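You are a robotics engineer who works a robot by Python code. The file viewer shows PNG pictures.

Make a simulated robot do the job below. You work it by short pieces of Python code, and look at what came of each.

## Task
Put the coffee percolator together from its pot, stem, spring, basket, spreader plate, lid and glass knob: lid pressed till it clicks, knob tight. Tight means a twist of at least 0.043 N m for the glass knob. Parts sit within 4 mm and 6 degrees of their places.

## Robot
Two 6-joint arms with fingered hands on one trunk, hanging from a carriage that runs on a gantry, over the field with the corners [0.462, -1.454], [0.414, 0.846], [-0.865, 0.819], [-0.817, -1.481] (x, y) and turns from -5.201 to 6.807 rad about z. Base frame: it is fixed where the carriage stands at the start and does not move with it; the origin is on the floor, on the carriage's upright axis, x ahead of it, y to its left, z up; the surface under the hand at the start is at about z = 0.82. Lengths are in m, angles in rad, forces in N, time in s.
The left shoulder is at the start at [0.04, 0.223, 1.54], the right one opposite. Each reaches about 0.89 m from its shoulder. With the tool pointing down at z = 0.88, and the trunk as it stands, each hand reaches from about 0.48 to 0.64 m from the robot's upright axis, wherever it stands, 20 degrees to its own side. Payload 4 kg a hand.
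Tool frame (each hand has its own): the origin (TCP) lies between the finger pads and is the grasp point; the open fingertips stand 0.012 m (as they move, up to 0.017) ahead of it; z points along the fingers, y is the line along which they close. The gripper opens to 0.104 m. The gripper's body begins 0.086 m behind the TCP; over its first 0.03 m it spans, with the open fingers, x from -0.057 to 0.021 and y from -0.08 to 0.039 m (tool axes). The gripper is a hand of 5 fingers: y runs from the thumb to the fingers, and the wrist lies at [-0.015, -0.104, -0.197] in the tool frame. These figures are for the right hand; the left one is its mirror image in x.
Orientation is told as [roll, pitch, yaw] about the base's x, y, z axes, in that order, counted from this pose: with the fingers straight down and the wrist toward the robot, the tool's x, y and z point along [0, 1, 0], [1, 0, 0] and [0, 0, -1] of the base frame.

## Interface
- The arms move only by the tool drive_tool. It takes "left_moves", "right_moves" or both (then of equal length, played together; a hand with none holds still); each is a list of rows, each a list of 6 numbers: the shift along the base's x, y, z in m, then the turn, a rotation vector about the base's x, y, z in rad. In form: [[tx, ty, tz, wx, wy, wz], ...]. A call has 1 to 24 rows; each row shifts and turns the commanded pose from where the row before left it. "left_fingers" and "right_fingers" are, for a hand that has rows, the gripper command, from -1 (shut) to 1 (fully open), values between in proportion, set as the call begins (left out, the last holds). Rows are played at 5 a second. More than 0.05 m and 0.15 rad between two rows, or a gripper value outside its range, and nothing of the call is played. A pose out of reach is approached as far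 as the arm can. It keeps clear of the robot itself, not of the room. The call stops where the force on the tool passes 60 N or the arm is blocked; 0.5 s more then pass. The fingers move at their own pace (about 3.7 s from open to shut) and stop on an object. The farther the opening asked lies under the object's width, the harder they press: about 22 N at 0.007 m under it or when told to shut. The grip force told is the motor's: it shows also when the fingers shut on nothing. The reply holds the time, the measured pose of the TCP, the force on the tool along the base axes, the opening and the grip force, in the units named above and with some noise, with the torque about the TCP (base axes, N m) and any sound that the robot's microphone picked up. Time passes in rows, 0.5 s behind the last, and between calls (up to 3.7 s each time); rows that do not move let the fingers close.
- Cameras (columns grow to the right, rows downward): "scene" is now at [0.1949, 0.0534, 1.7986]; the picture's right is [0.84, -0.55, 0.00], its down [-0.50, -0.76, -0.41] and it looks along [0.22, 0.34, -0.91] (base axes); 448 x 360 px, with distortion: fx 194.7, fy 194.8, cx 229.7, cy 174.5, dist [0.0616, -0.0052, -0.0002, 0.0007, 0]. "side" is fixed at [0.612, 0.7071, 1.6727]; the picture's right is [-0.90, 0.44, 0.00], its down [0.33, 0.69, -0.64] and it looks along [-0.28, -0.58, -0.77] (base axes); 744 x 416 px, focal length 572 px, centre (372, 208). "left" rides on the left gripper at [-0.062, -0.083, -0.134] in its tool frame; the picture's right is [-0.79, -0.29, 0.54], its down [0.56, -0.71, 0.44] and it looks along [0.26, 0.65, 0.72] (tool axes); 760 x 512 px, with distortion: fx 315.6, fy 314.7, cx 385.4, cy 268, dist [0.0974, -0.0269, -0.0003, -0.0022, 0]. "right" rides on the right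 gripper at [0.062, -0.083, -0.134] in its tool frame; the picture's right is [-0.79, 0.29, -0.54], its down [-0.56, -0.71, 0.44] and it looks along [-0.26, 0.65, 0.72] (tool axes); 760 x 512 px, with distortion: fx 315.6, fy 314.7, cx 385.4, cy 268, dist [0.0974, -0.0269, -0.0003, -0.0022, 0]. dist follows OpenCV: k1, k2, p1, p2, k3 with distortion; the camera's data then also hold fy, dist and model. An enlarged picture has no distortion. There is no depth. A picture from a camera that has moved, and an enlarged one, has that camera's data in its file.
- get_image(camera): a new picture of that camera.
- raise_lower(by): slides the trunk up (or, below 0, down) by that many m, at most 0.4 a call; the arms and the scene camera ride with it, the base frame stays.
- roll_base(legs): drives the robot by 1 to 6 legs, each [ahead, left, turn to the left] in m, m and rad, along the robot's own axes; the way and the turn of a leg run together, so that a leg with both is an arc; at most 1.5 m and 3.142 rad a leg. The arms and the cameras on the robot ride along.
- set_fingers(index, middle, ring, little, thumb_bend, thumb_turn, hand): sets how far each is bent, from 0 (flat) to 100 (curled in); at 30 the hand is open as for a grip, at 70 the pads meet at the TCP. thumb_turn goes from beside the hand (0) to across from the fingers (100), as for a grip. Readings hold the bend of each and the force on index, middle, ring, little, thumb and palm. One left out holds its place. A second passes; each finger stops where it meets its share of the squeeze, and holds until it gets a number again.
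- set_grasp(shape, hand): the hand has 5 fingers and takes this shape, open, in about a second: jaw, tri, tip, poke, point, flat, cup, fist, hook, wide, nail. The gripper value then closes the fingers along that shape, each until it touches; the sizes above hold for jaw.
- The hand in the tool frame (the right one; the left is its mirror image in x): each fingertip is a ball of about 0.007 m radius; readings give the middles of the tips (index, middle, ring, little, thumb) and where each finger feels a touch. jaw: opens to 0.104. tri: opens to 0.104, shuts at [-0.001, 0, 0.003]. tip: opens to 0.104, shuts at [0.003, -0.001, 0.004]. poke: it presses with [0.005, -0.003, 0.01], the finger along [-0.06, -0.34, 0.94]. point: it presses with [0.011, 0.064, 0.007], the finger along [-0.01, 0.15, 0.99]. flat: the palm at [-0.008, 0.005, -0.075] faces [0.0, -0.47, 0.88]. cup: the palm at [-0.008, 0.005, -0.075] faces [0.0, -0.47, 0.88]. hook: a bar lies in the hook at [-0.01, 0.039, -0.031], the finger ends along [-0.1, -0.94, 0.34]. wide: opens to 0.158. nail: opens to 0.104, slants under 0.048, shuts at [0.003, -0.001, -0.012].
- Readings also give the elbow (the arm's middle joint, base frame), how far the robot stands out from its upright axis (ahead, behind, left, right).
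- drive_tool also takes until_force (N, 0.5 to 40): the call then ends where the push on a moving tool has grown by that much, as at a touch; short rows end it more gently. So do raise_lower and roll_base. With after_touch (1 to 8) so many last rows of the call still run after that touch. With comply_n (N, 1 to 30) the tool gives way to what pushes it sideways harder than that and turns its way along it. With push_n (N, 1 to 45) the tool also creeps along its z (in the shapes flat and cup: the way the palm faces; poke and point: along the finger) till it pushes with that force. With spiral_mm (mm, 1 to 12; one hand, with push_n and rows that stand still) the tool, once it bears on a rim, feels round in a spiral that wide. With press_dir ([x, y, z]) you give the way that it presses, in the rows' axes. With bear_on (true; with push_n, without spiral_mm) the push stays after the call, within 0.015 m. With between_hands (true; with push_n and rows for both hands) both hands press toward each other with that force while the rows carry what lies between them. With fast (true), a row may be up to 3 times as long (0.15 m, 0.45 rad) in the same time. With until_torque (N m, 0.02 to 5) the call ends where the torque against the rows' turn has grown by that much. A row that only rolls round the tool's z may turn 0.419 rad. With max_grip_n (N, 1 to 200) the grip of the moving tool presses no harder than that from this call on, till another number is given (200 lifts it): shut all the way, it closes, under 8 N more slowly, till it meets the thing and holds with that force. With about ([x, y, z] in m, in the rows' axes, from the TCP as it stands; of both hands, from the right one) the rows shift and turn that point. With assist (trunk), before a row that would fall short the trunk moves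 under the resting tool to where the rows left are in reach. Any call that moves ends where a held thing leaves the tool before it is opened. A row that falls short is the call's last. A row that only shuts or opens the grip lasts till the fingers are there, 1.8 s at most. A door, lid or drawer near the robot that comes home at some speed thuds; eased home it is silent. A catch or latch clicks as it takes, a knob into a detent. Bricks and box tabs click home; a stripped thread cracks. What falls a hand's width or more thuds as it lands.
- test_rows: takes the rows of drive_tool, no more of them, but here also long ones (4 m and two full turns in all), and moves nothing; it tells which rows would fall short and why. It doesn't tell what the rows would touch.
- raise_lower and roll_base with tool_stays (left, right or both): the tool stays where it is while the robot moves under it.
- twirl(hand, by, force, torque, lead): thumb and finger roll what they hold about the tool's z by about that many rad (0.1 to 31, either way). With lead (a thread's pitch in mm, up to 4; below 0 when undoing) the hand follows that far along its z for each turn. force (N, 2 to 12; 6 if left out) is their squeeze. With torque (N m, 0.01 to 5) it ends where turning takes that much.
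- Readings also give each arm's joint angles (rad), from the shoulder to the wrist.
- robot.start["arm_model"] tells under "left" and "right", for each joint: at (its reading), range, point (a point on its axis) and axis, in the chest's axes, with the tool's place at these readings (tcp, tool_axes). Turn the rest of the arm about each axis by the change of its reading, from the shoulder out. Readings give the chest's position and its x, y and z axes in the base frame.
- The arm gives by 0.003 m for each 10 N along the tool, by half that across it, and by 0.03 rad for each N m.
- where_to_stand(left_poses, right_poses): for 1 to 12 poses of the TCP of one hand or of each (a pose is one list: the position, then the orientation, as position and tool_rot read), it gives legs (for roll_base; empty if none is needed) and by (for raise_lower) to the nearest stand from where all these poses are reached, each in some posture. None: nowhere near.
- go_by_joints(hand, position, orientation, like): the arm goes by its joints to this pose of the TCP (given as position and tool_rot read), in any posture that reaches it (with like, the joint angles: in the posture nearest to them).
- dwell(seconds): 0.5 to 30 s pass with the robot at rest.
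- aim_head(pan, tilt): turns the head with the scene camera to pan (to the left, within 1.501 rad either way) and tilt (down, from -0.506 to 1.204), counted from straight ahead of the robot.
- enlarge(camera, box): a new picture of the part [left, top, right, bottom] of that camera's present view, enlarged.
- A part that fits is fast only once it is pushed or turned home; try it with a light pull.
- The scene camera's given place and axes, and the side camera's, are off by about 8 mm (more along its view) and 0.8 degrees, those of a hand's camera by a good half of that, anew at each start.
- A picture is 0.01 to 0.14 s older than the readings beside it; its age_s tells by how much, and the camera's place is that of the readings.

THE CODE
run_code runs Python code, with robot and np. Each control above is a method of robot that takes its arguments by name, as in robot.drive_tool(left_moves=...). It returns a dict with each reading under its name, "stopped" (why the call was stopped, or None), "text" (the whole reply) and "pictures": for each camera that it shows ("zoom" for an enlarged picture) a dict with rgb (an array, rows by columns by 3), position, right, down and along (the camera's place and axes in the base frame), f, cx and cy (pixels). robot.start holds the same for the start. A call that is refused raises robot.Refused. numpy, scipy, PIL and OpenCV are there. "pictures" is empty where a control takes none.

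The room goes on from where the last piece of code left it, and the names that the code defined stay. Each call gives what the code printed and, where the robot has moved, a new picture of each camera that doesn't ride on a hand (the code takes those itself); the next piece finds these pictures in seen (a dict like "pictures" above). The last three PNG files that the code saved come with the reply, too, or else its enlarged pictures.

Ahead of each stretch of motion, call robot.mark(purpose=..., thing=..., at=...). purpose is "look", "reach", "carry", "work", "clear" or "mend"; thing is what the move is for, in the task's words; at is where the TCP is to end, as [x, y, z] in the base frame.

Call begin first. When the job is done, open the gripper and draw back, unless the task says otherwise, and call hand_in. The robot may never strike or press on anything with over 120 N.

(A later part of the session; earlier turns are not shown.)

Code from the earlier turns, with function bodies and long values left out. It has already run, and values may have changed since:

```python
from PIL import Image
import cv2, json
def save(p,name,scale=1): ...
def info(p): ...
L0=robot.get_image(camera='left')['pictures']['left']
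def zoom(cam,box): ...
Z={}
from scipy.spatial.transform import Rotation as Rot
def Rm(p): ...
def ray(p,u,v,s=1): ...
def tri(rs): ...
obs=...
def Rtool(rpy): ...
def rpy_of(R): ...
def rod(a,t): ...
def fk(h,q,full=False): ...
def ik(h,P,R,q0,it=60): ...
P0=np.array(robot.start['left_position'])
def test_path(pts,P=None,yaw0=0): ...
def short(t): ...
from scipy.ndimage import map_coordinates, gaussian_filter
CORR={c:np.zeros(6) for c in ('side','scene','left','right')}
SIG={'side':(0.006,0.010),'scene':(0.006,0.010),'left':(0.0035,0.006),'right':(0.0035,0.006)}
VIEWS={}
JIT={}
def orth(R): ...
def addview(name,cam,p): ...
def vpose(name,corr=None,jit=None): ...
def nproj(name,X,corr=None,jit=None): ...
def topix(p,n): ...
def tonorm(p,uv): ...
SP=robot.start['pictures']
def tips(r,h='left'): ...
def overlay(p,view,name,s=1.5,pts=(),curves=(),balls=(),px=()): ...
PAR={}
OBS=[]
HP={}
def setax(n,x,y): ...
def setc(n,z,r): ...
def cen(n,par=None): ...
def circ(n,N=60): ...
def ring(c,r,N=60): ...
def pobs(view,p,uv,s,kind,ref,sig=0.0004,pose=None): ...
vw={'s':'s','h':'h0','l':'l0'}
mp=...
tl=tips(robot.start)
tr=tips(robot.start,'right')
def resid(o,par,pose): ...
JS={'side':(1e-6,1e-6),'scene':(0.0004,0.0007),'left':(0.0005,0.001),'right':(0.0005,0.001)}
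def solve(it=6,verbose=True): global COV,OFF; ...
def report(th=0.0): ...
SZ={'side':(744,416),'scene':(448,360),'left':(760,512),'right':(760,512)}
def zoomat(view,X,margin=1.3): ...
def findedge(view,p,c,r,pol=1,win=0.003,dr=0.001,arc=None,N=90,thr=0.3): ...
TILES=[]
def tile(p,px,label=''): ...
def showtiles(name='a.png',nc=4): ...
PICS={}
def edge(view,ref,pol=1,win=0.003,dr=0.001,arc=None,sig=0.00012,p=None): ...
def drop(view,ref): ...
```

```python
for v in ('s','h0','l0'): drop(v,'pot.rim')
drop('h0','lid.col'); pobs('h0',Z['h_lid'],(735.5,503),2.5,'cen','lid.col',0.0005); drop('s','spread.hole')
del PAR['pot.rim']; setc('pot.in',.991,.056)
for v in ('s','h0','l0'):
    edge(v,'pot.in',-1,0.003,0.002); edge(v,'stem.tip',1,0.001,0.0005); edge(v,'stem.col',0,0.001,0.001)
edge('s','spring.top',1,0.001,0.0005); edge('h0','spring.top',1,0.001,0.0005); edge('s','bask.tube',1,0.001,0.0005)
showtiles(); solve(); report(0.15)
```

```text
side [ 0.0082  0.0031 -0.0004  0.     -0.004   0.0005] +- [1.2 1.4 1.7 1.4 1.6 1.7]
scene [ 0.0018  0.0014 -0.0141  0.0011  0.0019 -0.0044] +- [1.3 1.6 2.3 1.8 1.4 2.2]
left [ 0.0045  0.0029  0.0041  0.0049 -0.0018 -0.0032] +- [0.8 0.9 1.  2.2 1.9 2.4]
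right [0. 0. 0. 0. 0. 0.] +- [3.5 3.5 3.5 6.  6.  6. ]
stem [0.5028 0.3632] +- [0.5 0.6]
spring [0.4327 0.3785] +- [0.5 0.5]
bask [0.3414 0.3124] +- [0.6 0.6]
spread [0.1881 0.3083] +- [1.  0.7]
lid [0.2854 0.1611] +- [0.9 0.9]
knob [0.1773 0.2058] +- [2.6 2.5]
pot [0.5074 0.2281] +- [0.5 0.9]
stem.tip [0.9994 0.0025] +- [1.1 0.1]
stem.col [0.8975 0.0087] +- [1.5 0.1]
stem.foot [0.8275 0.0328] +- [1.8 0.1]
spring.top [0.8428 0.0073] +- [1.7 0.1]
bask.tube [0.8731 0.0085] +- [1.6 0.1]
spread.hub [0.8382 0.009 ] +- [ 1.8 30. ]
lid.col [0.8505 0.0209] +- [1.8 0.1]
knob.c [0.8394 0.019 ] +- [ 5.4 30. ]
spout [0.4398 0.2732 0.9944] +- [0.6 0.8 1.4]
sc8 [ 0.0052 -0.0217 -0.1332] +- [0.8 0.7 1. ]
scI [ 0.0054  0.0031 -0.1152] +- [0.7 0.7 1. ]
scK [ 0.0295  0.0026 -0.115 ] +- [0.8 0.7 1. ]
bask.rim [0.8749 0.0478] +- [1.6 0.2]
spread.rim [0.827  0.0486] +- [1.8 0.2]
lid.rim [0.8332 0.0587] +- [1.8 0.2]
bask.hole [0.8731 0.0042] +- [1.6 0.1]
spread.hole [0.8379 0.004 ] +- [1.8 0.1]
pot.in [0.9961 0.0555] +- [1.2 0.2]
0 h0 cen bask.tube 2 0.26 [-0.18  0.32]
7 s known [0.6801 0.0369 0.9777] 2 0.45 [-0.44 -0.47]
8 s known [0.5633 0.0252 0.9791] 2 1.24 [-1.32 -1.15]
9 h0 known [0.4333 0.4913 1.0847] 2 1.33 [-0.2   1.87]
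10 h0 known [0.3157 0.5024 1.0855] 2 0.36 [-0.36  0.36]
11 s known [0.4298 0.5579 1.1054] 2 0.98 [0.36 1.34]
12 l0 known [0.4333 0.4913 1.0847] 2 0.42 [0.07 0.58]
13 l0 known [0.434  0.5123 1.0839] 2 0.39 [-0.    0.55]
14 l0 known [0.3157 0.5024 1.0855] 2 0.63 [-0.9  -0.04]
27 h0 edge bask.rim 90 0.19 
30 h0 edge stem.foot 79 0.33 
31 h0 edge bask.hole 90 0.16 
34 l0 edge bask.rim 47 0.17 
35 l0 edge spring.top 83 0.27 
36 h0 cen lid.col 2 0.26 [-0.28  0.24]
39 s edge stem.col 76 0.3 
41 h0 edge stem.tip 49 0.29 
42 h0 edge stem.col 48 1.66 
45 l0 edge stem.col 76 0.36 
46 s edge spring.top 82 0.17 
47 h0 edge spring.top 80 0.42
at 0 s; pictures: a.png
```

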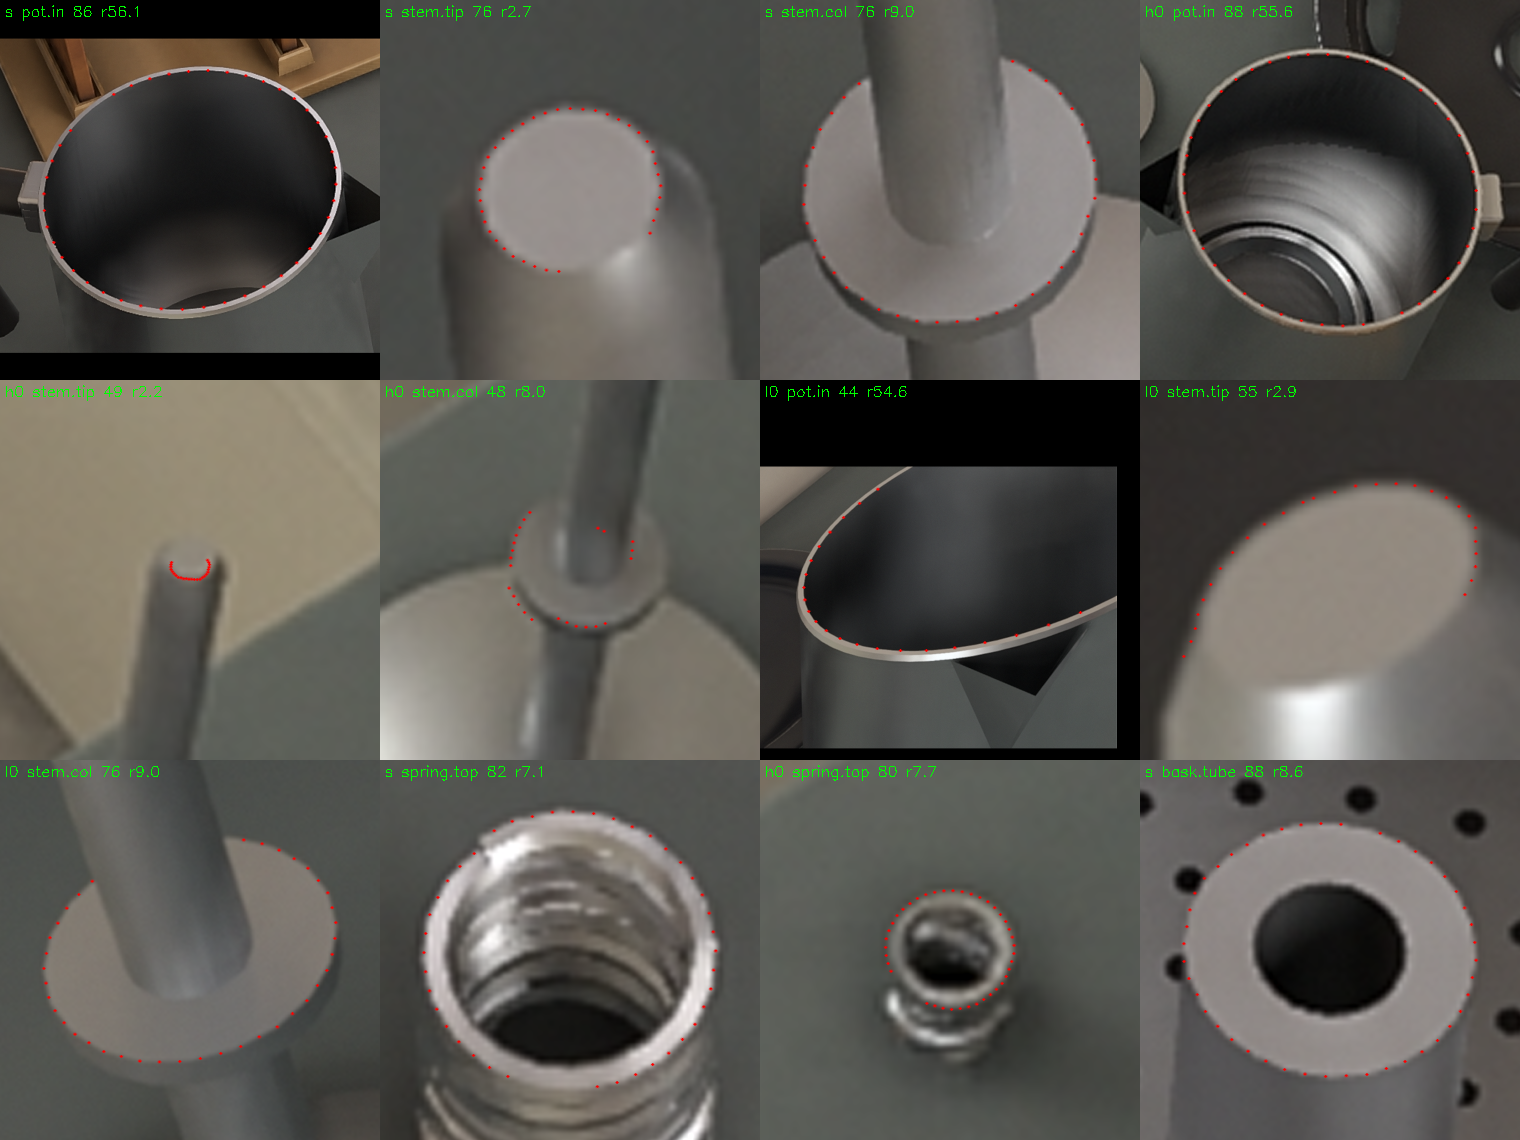

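```python
drop('h0','stem.col'); drop('h0','stem.tip'); pobs('h0',Z['h_stem'],(417,132),2.5,'cen','stem.tip',0.0004); pobs('h0',Z['h_stem'],(392,269),2.5,'cen','stem.col',0.0005)
solve(verbose=False)
from scipy.interpolate import BSpline
CMD={'P':P0.copy(),'R':Rtool([0,0,0])}; LAST={'r':robot.start}; LOG=[]
def G(w): return float(np.clip(2*w/0.104-1,-1,1))
def show(r,keys=('position','tool_rot','force','moment','opening','grasp_force','finger forces')):
    LAST['r']=r; LOG.append(r)
    print('t',r.get('time_s'),'stopped:',r['stopped'],*['| %s %s'%(k,r.get('left_'+k)) for k in keys])
    for k,v in r.items():
        if k not in robot.start: print('   ',k,':',v)
def pathrows(pts,yaw=None,n=None,v=0.16,R=None,P=None):
    C=np.array([CMD['P'] if P is None else P]+[np.array(p,float) for p in pts]); k=min(2,len(C)-1)
    kn=np.r_[[0]*k,np.linspace(0,1,len(C)-k+1),[1]*k]; S=BSpline(kn,C,k)(np.linspace(0,1,600))
    L=np.r_[0,np.cumsum(np.linalg.norm(np.diff(S,axis=0),axis=1))]
    if R is None: R=CMD['R'] if yaw is None else Rtool([0,0,yaw])
    w=Rot.from_matrix(R@CMD['R'].T).as_rotvec()
    if n is None: n=int(max(2,np.ceil(max(L[-1]/v/0.2,np.linalg.norm(w)/0.12))+2))
    sp=np.minimum(1,np.minimum(np.arange(n)+0.8,n-np.arange(n)-0.2)/2.4); s=np.r_[0,np.cumsum(sp)/sp.sum()]
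    Q=np.array([np.interp(s*L[-1],L,S[:,i]) for i in range(3)]).T
    return np.c_[np.diff(Q,axis=0),np.diff(s)[:,None]*w],Q,R
def go(pts,yaw=None,n=None,v=0.16,w=None,R=None,hold=0,**kw):
    rows,Q,R=pathrows(pts,yaw,n,v,R)
    if w is not None: kw['left_fingers']=G(w)
    r=robot.drive_tool(left_moves=rows.tolist()+[[0.0]*6]*hold,**kw)
    CMD['P']=Q[-1].copy(); CMD['R']=R
    if r['stopped']: CMD['P']=np.array(r['left_position'])
    show(r); return r
YAW=-0.9
sx,sy=PAR['stem']; gx=Rtool([0,0,YAW])[:,0]
tgt=np.array([sx,sy,1.03])-0.0015*gx
robot.mark(purpose='reach',thing='stem',at=[float(tgt[0]),float(tgt[1]),0.99])
show(robot.set_grasp(shape='tri',hand='left'))
r=go([(tgt[0]-0.02,tgt[1]+0.02,1.075),tgt],yaw=YAW,w=0.034)
print(r['text'])
```

```text
t 0.9 stopped: None | position [0.3747, 0.503, 1.0876] | tool_rot [-0.002, 0.0, 0.0] | force [0.0, 0.4, -0.1] | moment [-0.01, -0.03, 0.02] | opening 0.1037 | grasp_force 0.0 | finger forces [0.0, 0.0, 0.0, 0.0, 0.0, 0.1]
t 3.4 stopped: None | position [0.5027, 0.3622, 1.0302] | tool_rot [-0.003, 0.001, -0.898] | force [0.3, -0.5, -0.5] | moment [0.0, -0.02, -0.01] | opening 0.0346 | grasp_force 0.1 | finger forces [0.0, 0.1, 0.0, 0.1, 0.0, 0.1]
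    left joints allow a turn about the tool's z of : [1.396, -3.84]
time_s: 3.4
left_position: [0.5027, 0.3622, 1.0302]
left_tool_rot: [-0.003, 0.001, -0.898]
left_force: [0.3, -0.5, -0.5]
left_moment: [0.0, -0.02, -0.01]
left_opening: 0.0346
left_grasp_force: 0.1
left_shape: tri
left_bend: [57.0, 57.0, 95.0, 96.0, 56.0, 100.0]
left_finger forces: [0.0, 0.1, 0.0, 0.1, 0.0, 0.1]
left_fingertips: [[-0.0082, 0.0236, 0.003], [0.0098, 0.024, 0.0029], [0.026, -0.0067, -0.0558], [0.0423, -0.0102, -0.0623], [-0.0002, -0.0251, 0.0023]]
left_joint angles: [0.227, 0.445, 0.0, 1.47, 0.963, -1.33, -0.97]
left_elbow: [0.1387, 0.3702, 1.2443]
right_position: [0.622, 0.0261, 0.9807]
right_tool_rot: [0.0, 0.0, 0.001]
right_force: [-0.2, 0.0, -0.4]
right_moment: [0.0, -0.02, 0.0]
right_opening: 0.1038
right_grasp_force: 0.2
right_shape: jaw
right_bend: [30.0, 30.0, 30.0, 30.0, 30.0, 98.0]
right_finger forces: [0.1, 0.1, 0.1, 0.0, 0.0, 0.0]
right_fingertips: [[0.0109, 0.058, 0.0031], [-0.0103, 0.059, 0.0039], [-0.0308, 0.0589, -0.0004], [-0.0552, 0.055, -0.0183], [-0.0006, -0.0588, 0.0017]]
right_joint angles: [0.583, -0.3, 0.0, 0.752, 2.688, 0.738, -2.815]
right_elbow: [0.2457, -0.1163, 1.2793]
left joints allow a turn about the tool's z of: [1.396, -3.84]
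trunk travel left (down, up): [-0.793, 0.007]
robot x, y, heading: [-0.0036, -0.0009, 0.001]
stands out: [0.698, 0.094, 0.503, 0.292]
chest position: [-0.0002, 0.0011, 1.5402]
chest axes: [[1.0, 0.0, 0.0], [0.0, 1.0, 0.0], [0.0, 0.0, 1.0]]
head pan, tilt: [0.991, 1.152]
at 3 s; pictures: scene, side
```

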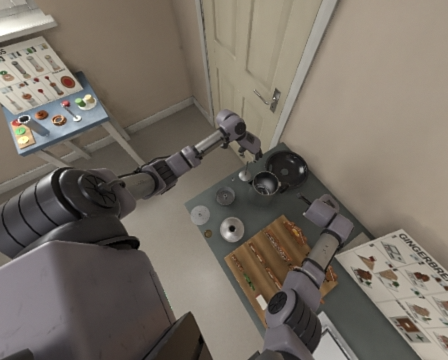

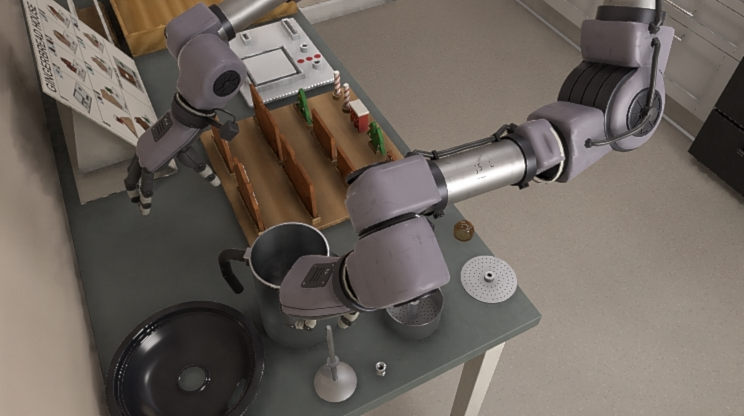

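```python
NV=[0]
def look(name='b.png'):
    NV[0]+=1; i=NV[0]
    L=robot.get_image(camera='left')['pictures']['left']; Hc=robot.get_image(camera='scene')['pictures']['scene']
    addview('l%d'%i,'left',L); addview('h%d'%i,'scene',Hc); r=LAST['r']
    HP['l%d'%i]=(np.array(r['left_position']),Rtool(r['left_tool_rot'])); PICS['l%d'%i]=L
    P,R=HP['l%d'%i]
    print('view',i,'cam in tool',(L['position']-P)@R,L['along']@R,L['right']@R,'scene',Hc['position'],Hc['along'])
    if name: save(L,name,1.5)
    return 'l%d'%i,'h%d'%i
lv,hv=look()
P,R=HP['l0']; print((L0['position']-P)@R,L0['along']@R,L0['right']@R)
edge(lv,'pot.in',-1,0.003,0.001); edge(lv,'stem.tip',1,0.002,0.0003); edge(lv,'stem.col',0,0.002,0.0005); edge(lv,'stem.foot',1,0.003,0.001); edge(lv,'spring.top',1,0.002,0.0005)
edge('s','spread.rim',1,0.002,0.001); edge('s','spread.hole',-1,0.001,0.0005); edge(hv,'pot.in',-1,0.003,0.001); edge(hv,'lid.rim',1,0.003,0.001)
showtiles()
P,R=HP[lv]; S=np.array([P+R@PAR[k] for k in ('sc8','scI','scK')])
zs=zoomat('s',S,2); zh=zoomat(hv,np.vstack([S,P]))
Image.fromarray(np.hstack([overlay(zs,'s',None,1.5,pts=S)[:624],overlay(zh,hv,None,2,pts=S,balls=[(X,.007) for X in tips(LAST['r'])])[46:670]])).save('c.png')
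```

```text
view 1 cam in tool [-0.0611 -0.0825 -0.1346] [0.2555 0.6464 0.719 ] [-0.7891 -0.2904  0.5414] scene [0.1949 0.0534 1.7986] [ 0.2228  0.3412 -0.9132]
[-0.0608 -0.0811 -0.1363] [0.2577 0.6461 0.7184] [-0.7871 -0.2907  0.544 ]
at 3 s; pictures: b.png, a.png
```

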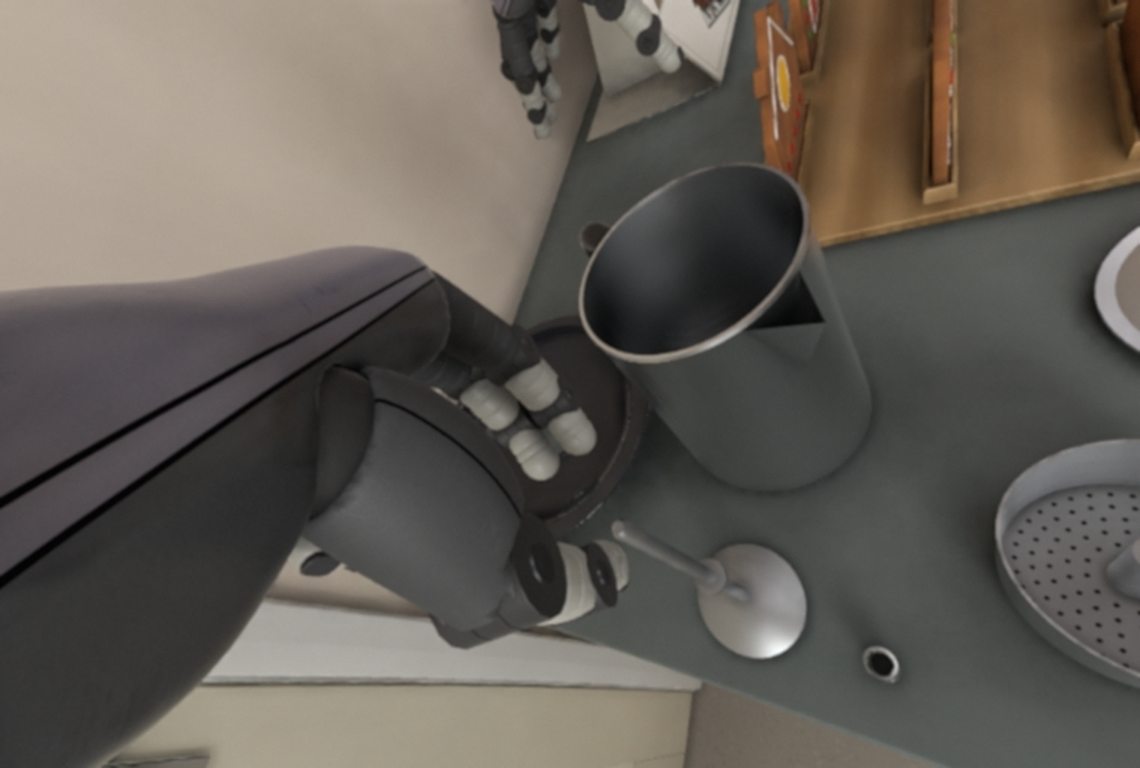

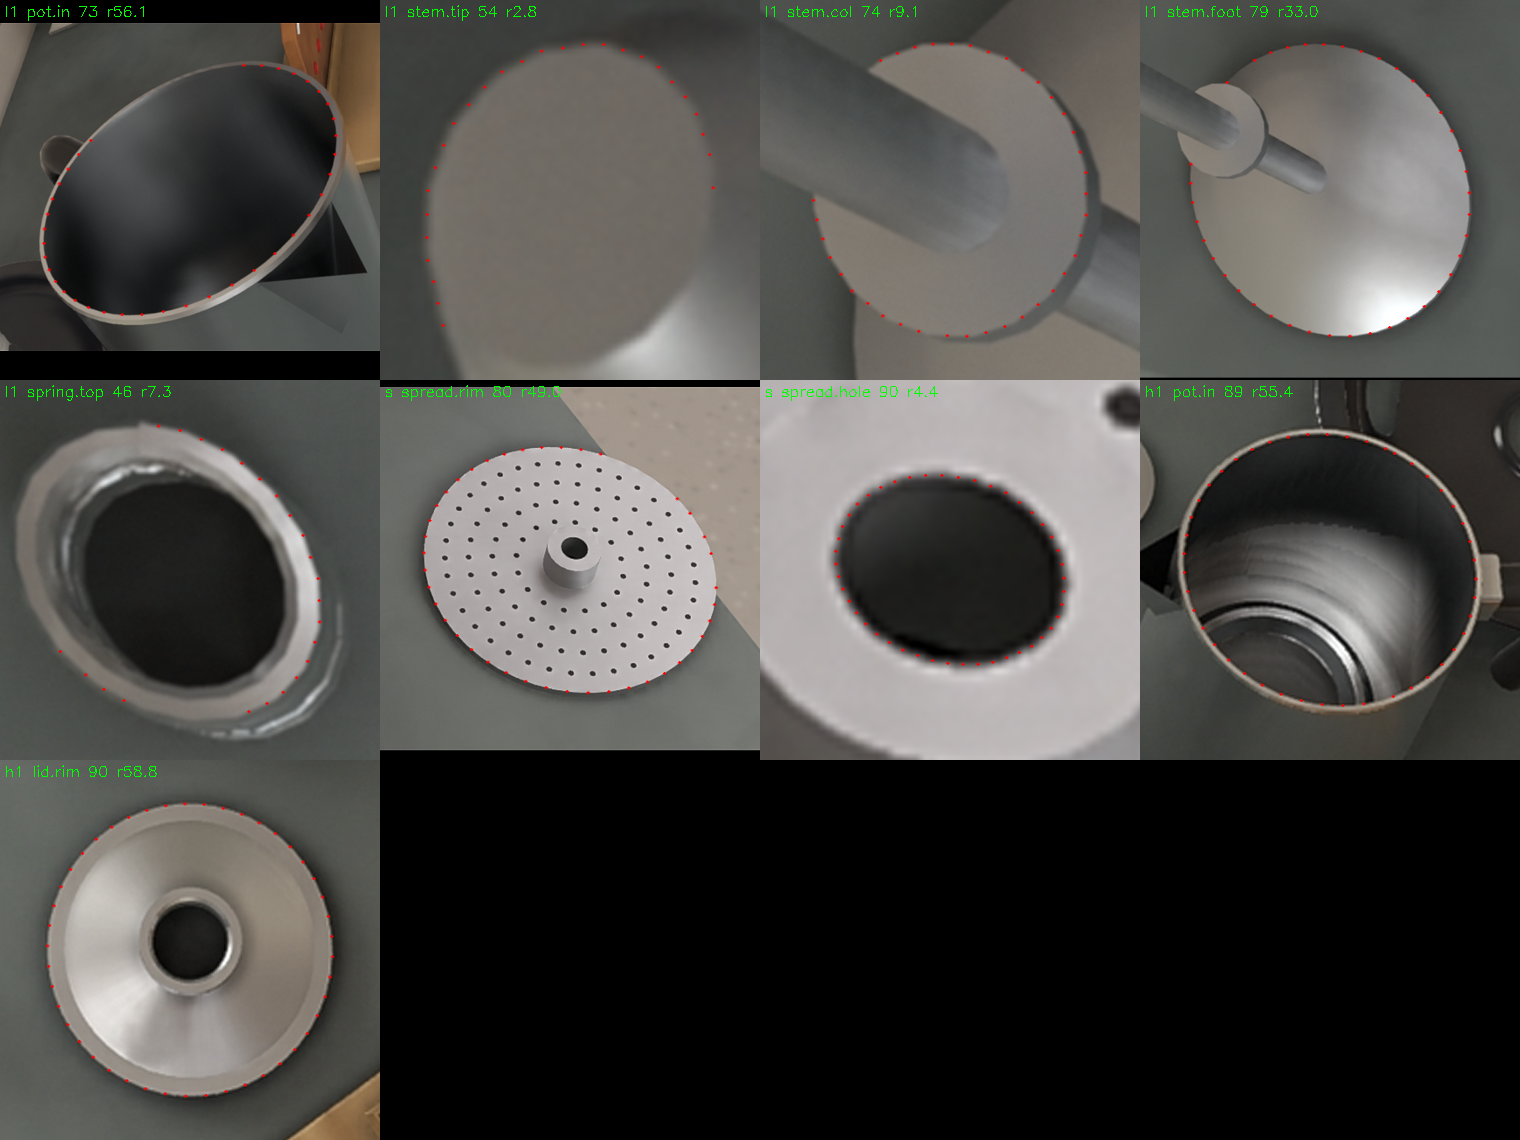

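View /workdir/runs/start0/c.png

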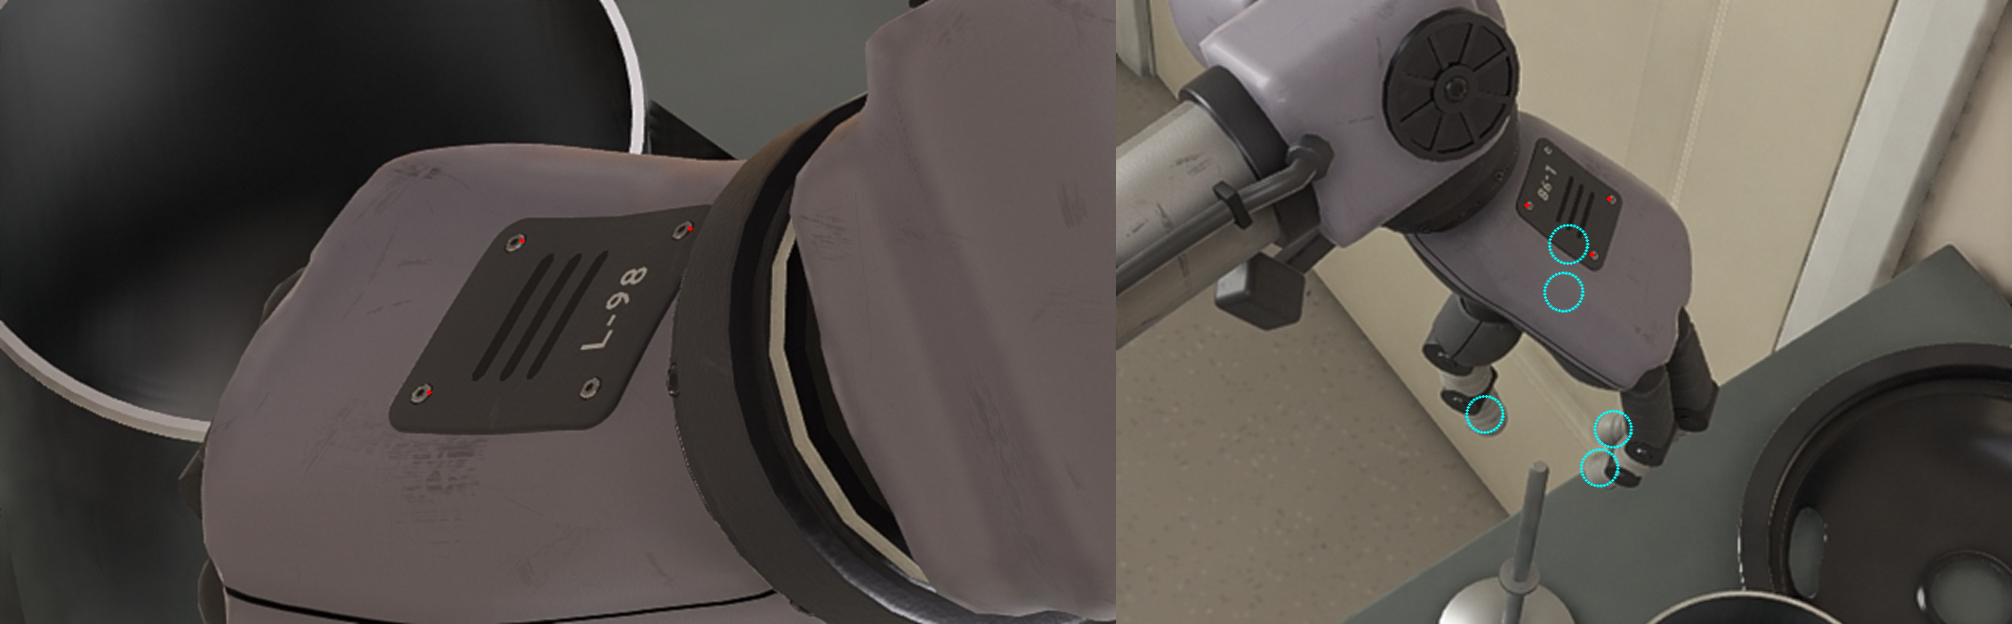

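```python
edge(lv,'bask.rim',1,0.003,0.001); edge(lv,'lid.rim',1,0.003,0.0)
showtiles()
JS['scene']=(0.0001,0.0002)
solve(); report(0.3); print(JIT)
Z['l1_f']=zoomat(lv,tips(LAST['r'])[[0,1,4]],1.5)
overlay(Z['l1_f'],lv,'b.png',balls=[(X,.007) for X in tips(LAST['r'])])
Z['l1_rf']=zoomat(lv,tips(LAST['r'],'right'),1.5)
overlay(Z['l1_rf'],lv,'d.png',1,balls=[(X,.007) for X in tips(LAST['r'],'right')])
```

```text
side [ 0.0072  0.0013 -0.0021 -0.003  -0.0023  0.0025] +- [1.2 1.  1.5 1.  1.5 1.6]
scene [ 0.001  -0.0019 -0.0155 -0.0033  0.0023 -0.0028] +- [1.2 1.4 1.9 1.4 1.3 1.9]
left [0.0028 0.0021 0.0044 0.0034 0.0013 0.001 ] +- [0.6 0.7 0.8 1.6 1.4 1.7]
right [0. 0. 0. 0. 0. 0.] +- [3.5 3.5 3.5 6.  6.  6. ]
stem [0.5031 0.3631] +- [0.5 0.5]
spring [0.4327 0.3786] +- [0.5 0.4]
bask [0.3408 0.3125] +- [0.5 0.5]
spread [0.1865 0.3087] +- [0.8 0.6]
lid [0.2842 0.1606] +- [0.7 0.7]
knob [0.1755 0.2058] +- [2.5 2.4]
pot [0.5073 0.2277] +- [0.5 0.7]
stem.tip [0.9976 0.0026] +- [1.  0.1]
stem.col [0.8956 0.009 ] +- [1.3 0.1]
stem.foot [0.8236 0.033 ] +- [1.5 0.1]
spring.top [0.8392 0.0073] +- [1.4 0.1]
bask.tube [0.8699 0.0085] +- [1.3 0.1]
spread.hub [0.8343 0.009 ] +- [ 1.6 30. ]
lid.col [0.8467 0.021 ] +- [1.5 0.1]
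knob.c [0.8355 0.019 ] +- [ 5.4 30. ]
spout [0.4396 0.2731 0.9927] +- [0.6 0.7 1.3]
sc8 [ 0.0057 -0.0217 -0.1332] +- [0.7 0.7 1. ]
scI [ 0.0059  0.0031 -0.115 ] +- [0.7 0.7 1. ]
scK [ 0.0299  0.0026 -0.1147] +- [0.7 0.7 1. ]
bask.rim [0.8718 0.048 ] +- [1.3 0.1]
spread.rim [0.8229 0.0489] +- [1.5 0.1]
lid.rim [0.8292 0.059 ] +- [1.5 0.2]
bask.hole [0.8699 0.0042] +- [1.3 0.1]
spread.hole [0.834  0.0042] +- [1.5 0.1]
pot.in [0.9945 0.0556] +- [1.1 0.2]
7 s known [0.6801 0.0369 0.9777] 2 0.61 [-0.49 -0.7 ]
8 s known [0.5633 0.0252 0.9791] 2 1.66 [-1.67 -1.64]
9 h0 known [0.4333 0.4913 1.0847] 2 1.03 [-0.03  1.46]
11 s known [0.4298 0.5579 1.1054] 2 0.38 [0.39 0.36]
12 l0 known [0.4333 0.4913 1.0847] 2 0.49 [0.45 0.52]
13 l0 known [0.434  0.5123 1.0839] 2 0.48 [0.38 0.56]
35 h0 cen lid.col 2 0.34 [-0.34  0.33]
44 h0 edge spring.top 80 0.43 
46 h0 cen stem.tip 2 0.6 [ 0.39 -0.75]
47 h0 cen stem.col 2 0.46 [ 0.12 -0.65]
{'s': array([ 0.,  0., -0., -0., -0.,  0.]), 'h0': array([-0.,  0.,  0., -0., -0.,  0.]), 'l0': array([ 0.0006,  0.0006,  0.    , -0.0003,  0.0002,  0.0003]), 'r0': array([0., 0., 0., 0., 0., 0.]), 'l1': array([-0.0006, -0.0005,  0.0001,  0.0003, -0.0001, -0.0002]), 'h1': array([ 0., -0., -0.,  0.,  0., -0.])}
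at 3 s; pictures: a.png, b.png, d.png
```

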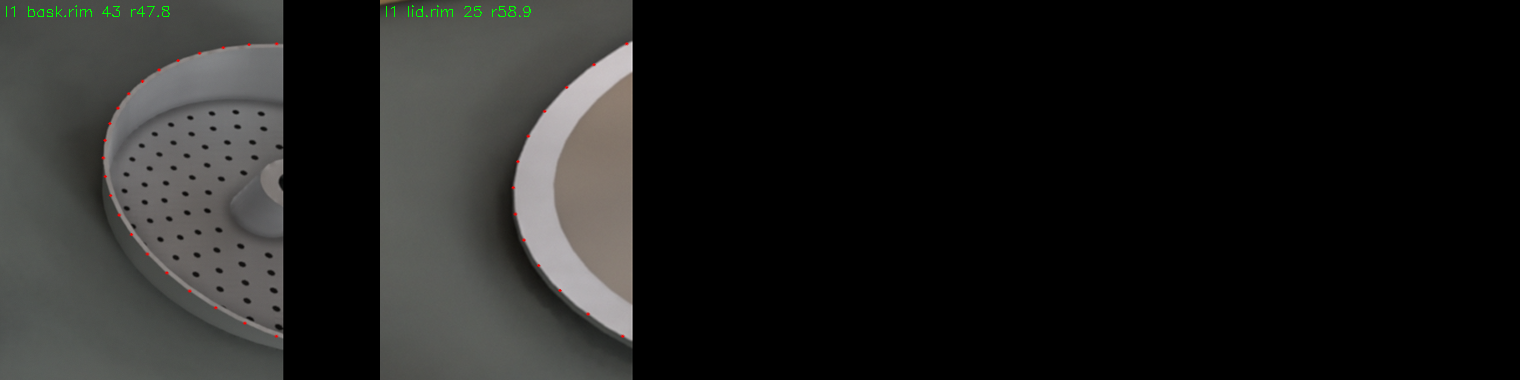

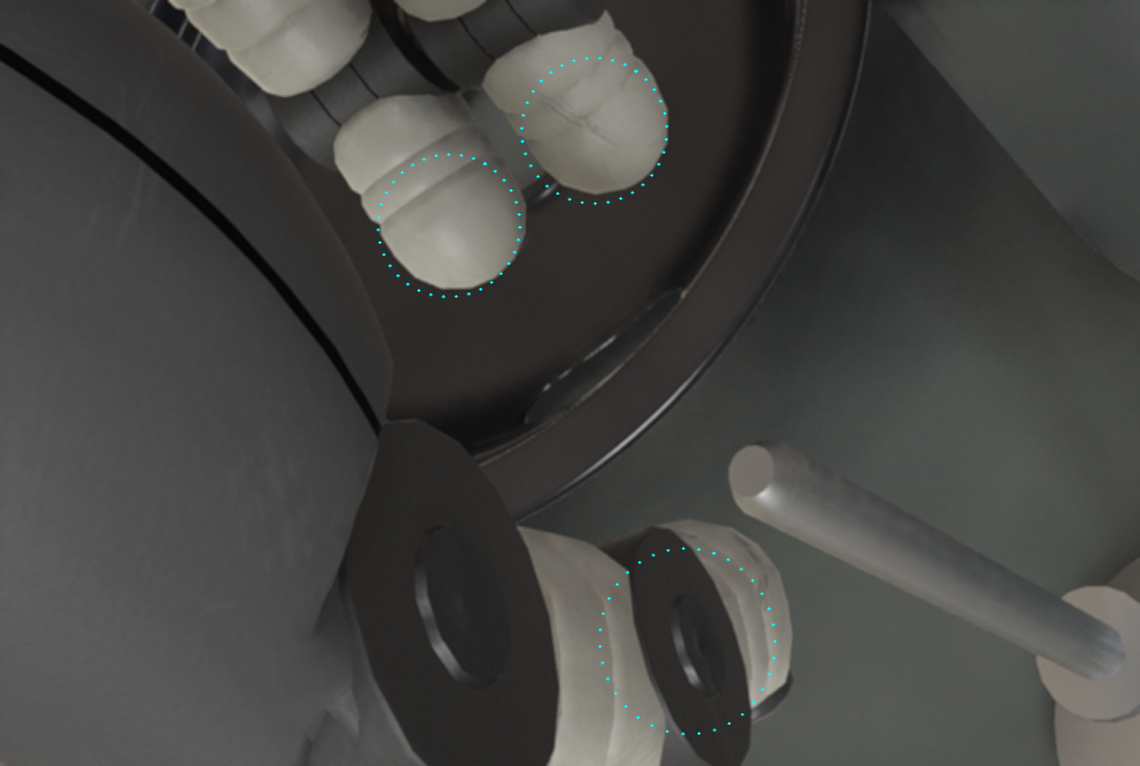

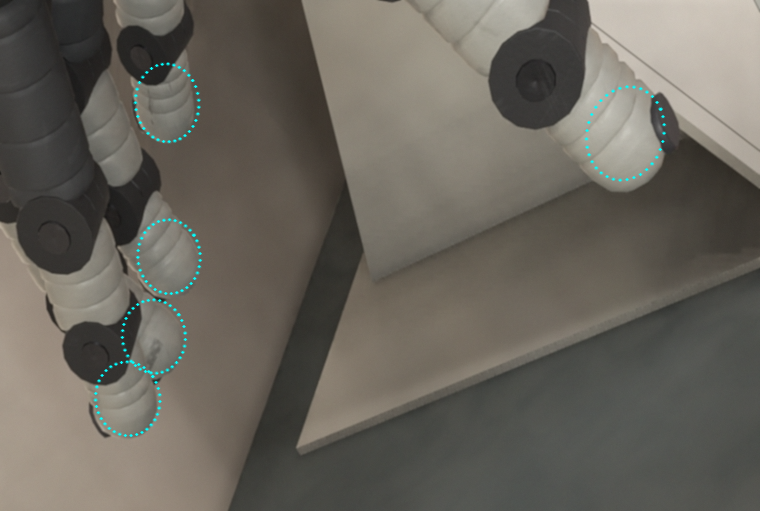

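```python
for nm,a,b in (('sc8',(683,230),(1529,205)),('scI',(515,242),(1594.5,255)),('scK',(421,393),(1612,200))):
    pobs('s',zs,a,1.5,'hand',nm,0.0004,'l1'); pobs('h1',zh,(b[0]-1116,b[1]+46),2,'hand',nm,0.0004,'l1')
OBS[:]=[o for o in OBS if not(o['kind']=='known')]
MT=np.array([-0.062,-0.083,-0.134]); MR=orth(HP['l1'][1].T@VIEWS['l1']['R']+HP['l0'][1].T@VIEWS['l0']['R'])
RAW={v:dict(cam=(VIEWS[v]['P'].copy(),VIEWS[v]['R'].copy()),tcp=HP[v]) for v in HP}
RD={'l0':robot.start,'l1':LAST['r']}
TIPOBS=[('h0',Z['h_lh'],(897,553),2.5,'l0',0),('h0',Z['h_lh'],(531,714),2.5,'l0',4),('s',Z['s_lh'],(512,552),1.5,'l0',3),('l0',Z['l_f'],(494,290),1,'l0',0),('l0',Z['l_f'],(368,385),1,'l0',1),('l1',Z['l1_f'],(596,121),1.5,'l1',0),('l1',Z['l1_f'],(454,218),1.5,'l1',1)]
def sethyp(hyp):
    for v in RAW:
        if hyp=='tcp': HP[v]=RAW[v]['tcp']
        else: R=RAW[v]['cam'][1]@MR.T; HP[v]=(RAW[v]['cam'][0]-R@MT,R)
        VIEWS[v]['P']=HP[v][0]+HP[v][1]@MT; VIEWS[v]['R']=HP[v][1]@MR
    OBS[:]=[o for o in OBS if not(o['kind']=='known')]
    for v,p,uv,s,hp,i in TIPOBS: pobs(v,p,uv,s,'known',HP[hp][0]+HP[hp][1]@np.array(RD[hp]['left_fingertips'][i]),0.001)
    pobs('s',Z['s_rh'],(368,551),1.5,'known',tr[0],0.002)
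def cost():
    a=sum((resid(o,PAR,vpose(o['view']))**2).sum() for o in OBS)
    b=sum(((JIT[v]/np.repeat(JS[VIEWS[v]['cam']],3))**2).sum() for v in JIT); return a,b
for hyp in ('tcp','cam'):
    sethyp(hyp); solve(verbose=False); print(hyp,cost(),CORR['left'],JIT['l1'],PAR['stem'],PAR['pot'],PAR['stem.tip'],PAR['spread.rim'],'stem in tool',(cen('stem.tip')-HP['l1'][0])@HP['l1'][1])
for v in RD:
    r=RD[v]; p,Rr=fk('left',np.array(r['left_joint angles'])); print(v,p+r['chest position'],rpy_of(Rr),'| tcp',RAW[v]['tcp'][0],rpy_of(RAW[v]['tcp'][1]),'| cam',HP[v][0],rpy_of(HP[v][1]))
print(CMD['P'])
```

```text
tcp (np.float64(77.48771313039181), np.float64(2.569765194404068)) [ 0.0013  0.0019  0.0047  0.0039  0.     -0.0005] [ 0.0001 -0.     -0.0001  0.0001  0.0009 -0.0005] [0.5027 0.3635] [0.507  0.2287] [0.9977 0.0026] [0.8239 0.0487] stem in tool [ 0.001  -0.001   0.0325]
cam (np.float64(84.22367868256995), np.float64(2.570016338849531)) [0.0006 0.0025 0.004  0.0053 0.0035 0.0045] [-0.0002 -0.0001 -0.0004  0.0001  0.0005 -0.0002] [0.5037 0.3644] [0.5073 0.2289] [0.9989 0.0027] [0.8242 0.0489] stem in tool [ 0.0016 -0.0015  0.0318]
l0 [0.375  0.5037 1.0886] [-0.0007  0.0005  0.0007] | tcp [0.3747 0.5029 1.0876] [-0.002  0.     0.   ] | cam [0.3766 0.5044 1.09  ] [-0.0003  0.0002 -0.0001]
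l1 [0.5024 0.3616 1.0306] [-0.004   0.0022 -0.899 ] | tcp [0.5027 0.3622 1.0302] [-0.003  0.001 -0.898] | cam [0.5036 0.3622 1.0307] [-0.0047  0.0008 -0.8979]
[0.502  0.3618 1.03  ]
at 3 s; pictures: none, as the robot has not moved
```

```python
sethyp('tcp'); solve(verbose=False)
gy=Rtool([0,0,YAW])[:,1]
r=go([CMD['P']+np.array([0,0,-0.041])-0.0005*gy],w=0.022,n=4)
def shut(f,n=4,**kw):
    r=robot.drive_tool(left_moves=[[0.0]*6]*n,left_fingers=-1,max_grip_n=f,**kw); show(r); print(r['left_fingertips']); return r
r=shut(10,1)
def look(name='b.png'):
    NV[0]+=1; i=NV[0]; v='l%d'%i
    L=robot.get_image(camera='left')['pictures']['left']; Hc=robot.get_image(camera='scene')['pictures']['scene']
    addview(v,'left',L); addview('h%d'%i,'scene',Hc); r=LAST['r']; RD[v]=r
    HP[v]=(np.array(r['left_position']),Rtool(r['left_tool_rot'])); PICS[v]=L
    RAW[v]=dict(cam=(VIEWS[v]['P'].copy(),VIEWS[v]['R'].copy()),tcp=HP[v])
    P,R=HP[v]; VIEWS[v]['P']=P+R@MT; VIEWS[v]['R']=R@MR
    print('view',i,'cam-tcp diff',L['position']-VIEWS[v]['P'],Rot.from_matrix(RAW[v]['cam'][1]@VIEWS[v]['R'].T).as_rotvec(),'scene',Hc['position'])
    if name: save(L,name,1.5)
    return v,'h%d'%i
lv,hv=look()
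ax=np.linspace(cen('stem.tip'),cen('stem.foot'),40)
cs=[circ('stem.tip',12),circ('stem.col',24),circ('stem.foot')]
overlay(zoomat(lv,np.vstack(cs)),lv,'a.png',curves=cs); overlay(zoomat(hv,np.vstack(cs)),hv,'c.png',2,curves=cs)
```

```text
t 4.7 stopped: None | position [0.5006, 0.3618, 0.9909] | tool_rot [-0.007, 0.001, -0.898] | force [-0.1, 0.6, 0.5] | moment [-0.03, 0.0, 0.03] | opening 0.0229 | grasp_force 0.1 | finger forces [0.1, 0.0, 0.0, 0.0, 0.0, 0.0]
    left joints allow a turn about the tool's z of : [1.047, -3.491]
t 6.4 stopped: None | position [0.5009, 0.3617, 0.9906] | tool_rot [-0.005, 0.0, -0.898] | force [0.5, 1.0, -0.3] | moment [0.03, -0.01, -0.02] | opening 0.0012 | grasp_force 9.6 | finger forces [4.9, 7.0, 0.0, 0.0, 8.4, 0.0]
    left_mean force : [-0.2, 0.02, -0.05]
    left_touch : [[-0.0013, 0.0051, 0.0026], [0.0057, 0.0047, 0.0028], None, None, [0.0004, -0.0004, 0.0021]]
    right_mean force : [-0.07, -0.01, -0.14]
    left joints allow a turn about the tool's z of : [1.047, -3.491]
[[-0.0058, 0.0058, 0.003], [0.0103, 0.0058, 0.0035], [0.0261, -0.0075, -0.0605], [0.0421, -0.0098, -0.065], [-0.002, -0.0059, 0.0012]]
view 2 cam-tcp diff [ 0.0023  0.     -0.    ] [ 0.0007 -0.0005  0.0031] scene [0.1949 0.0534 1.7986]
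at 6 s; pictures: scene, side, b.png, a.png, c.png
```

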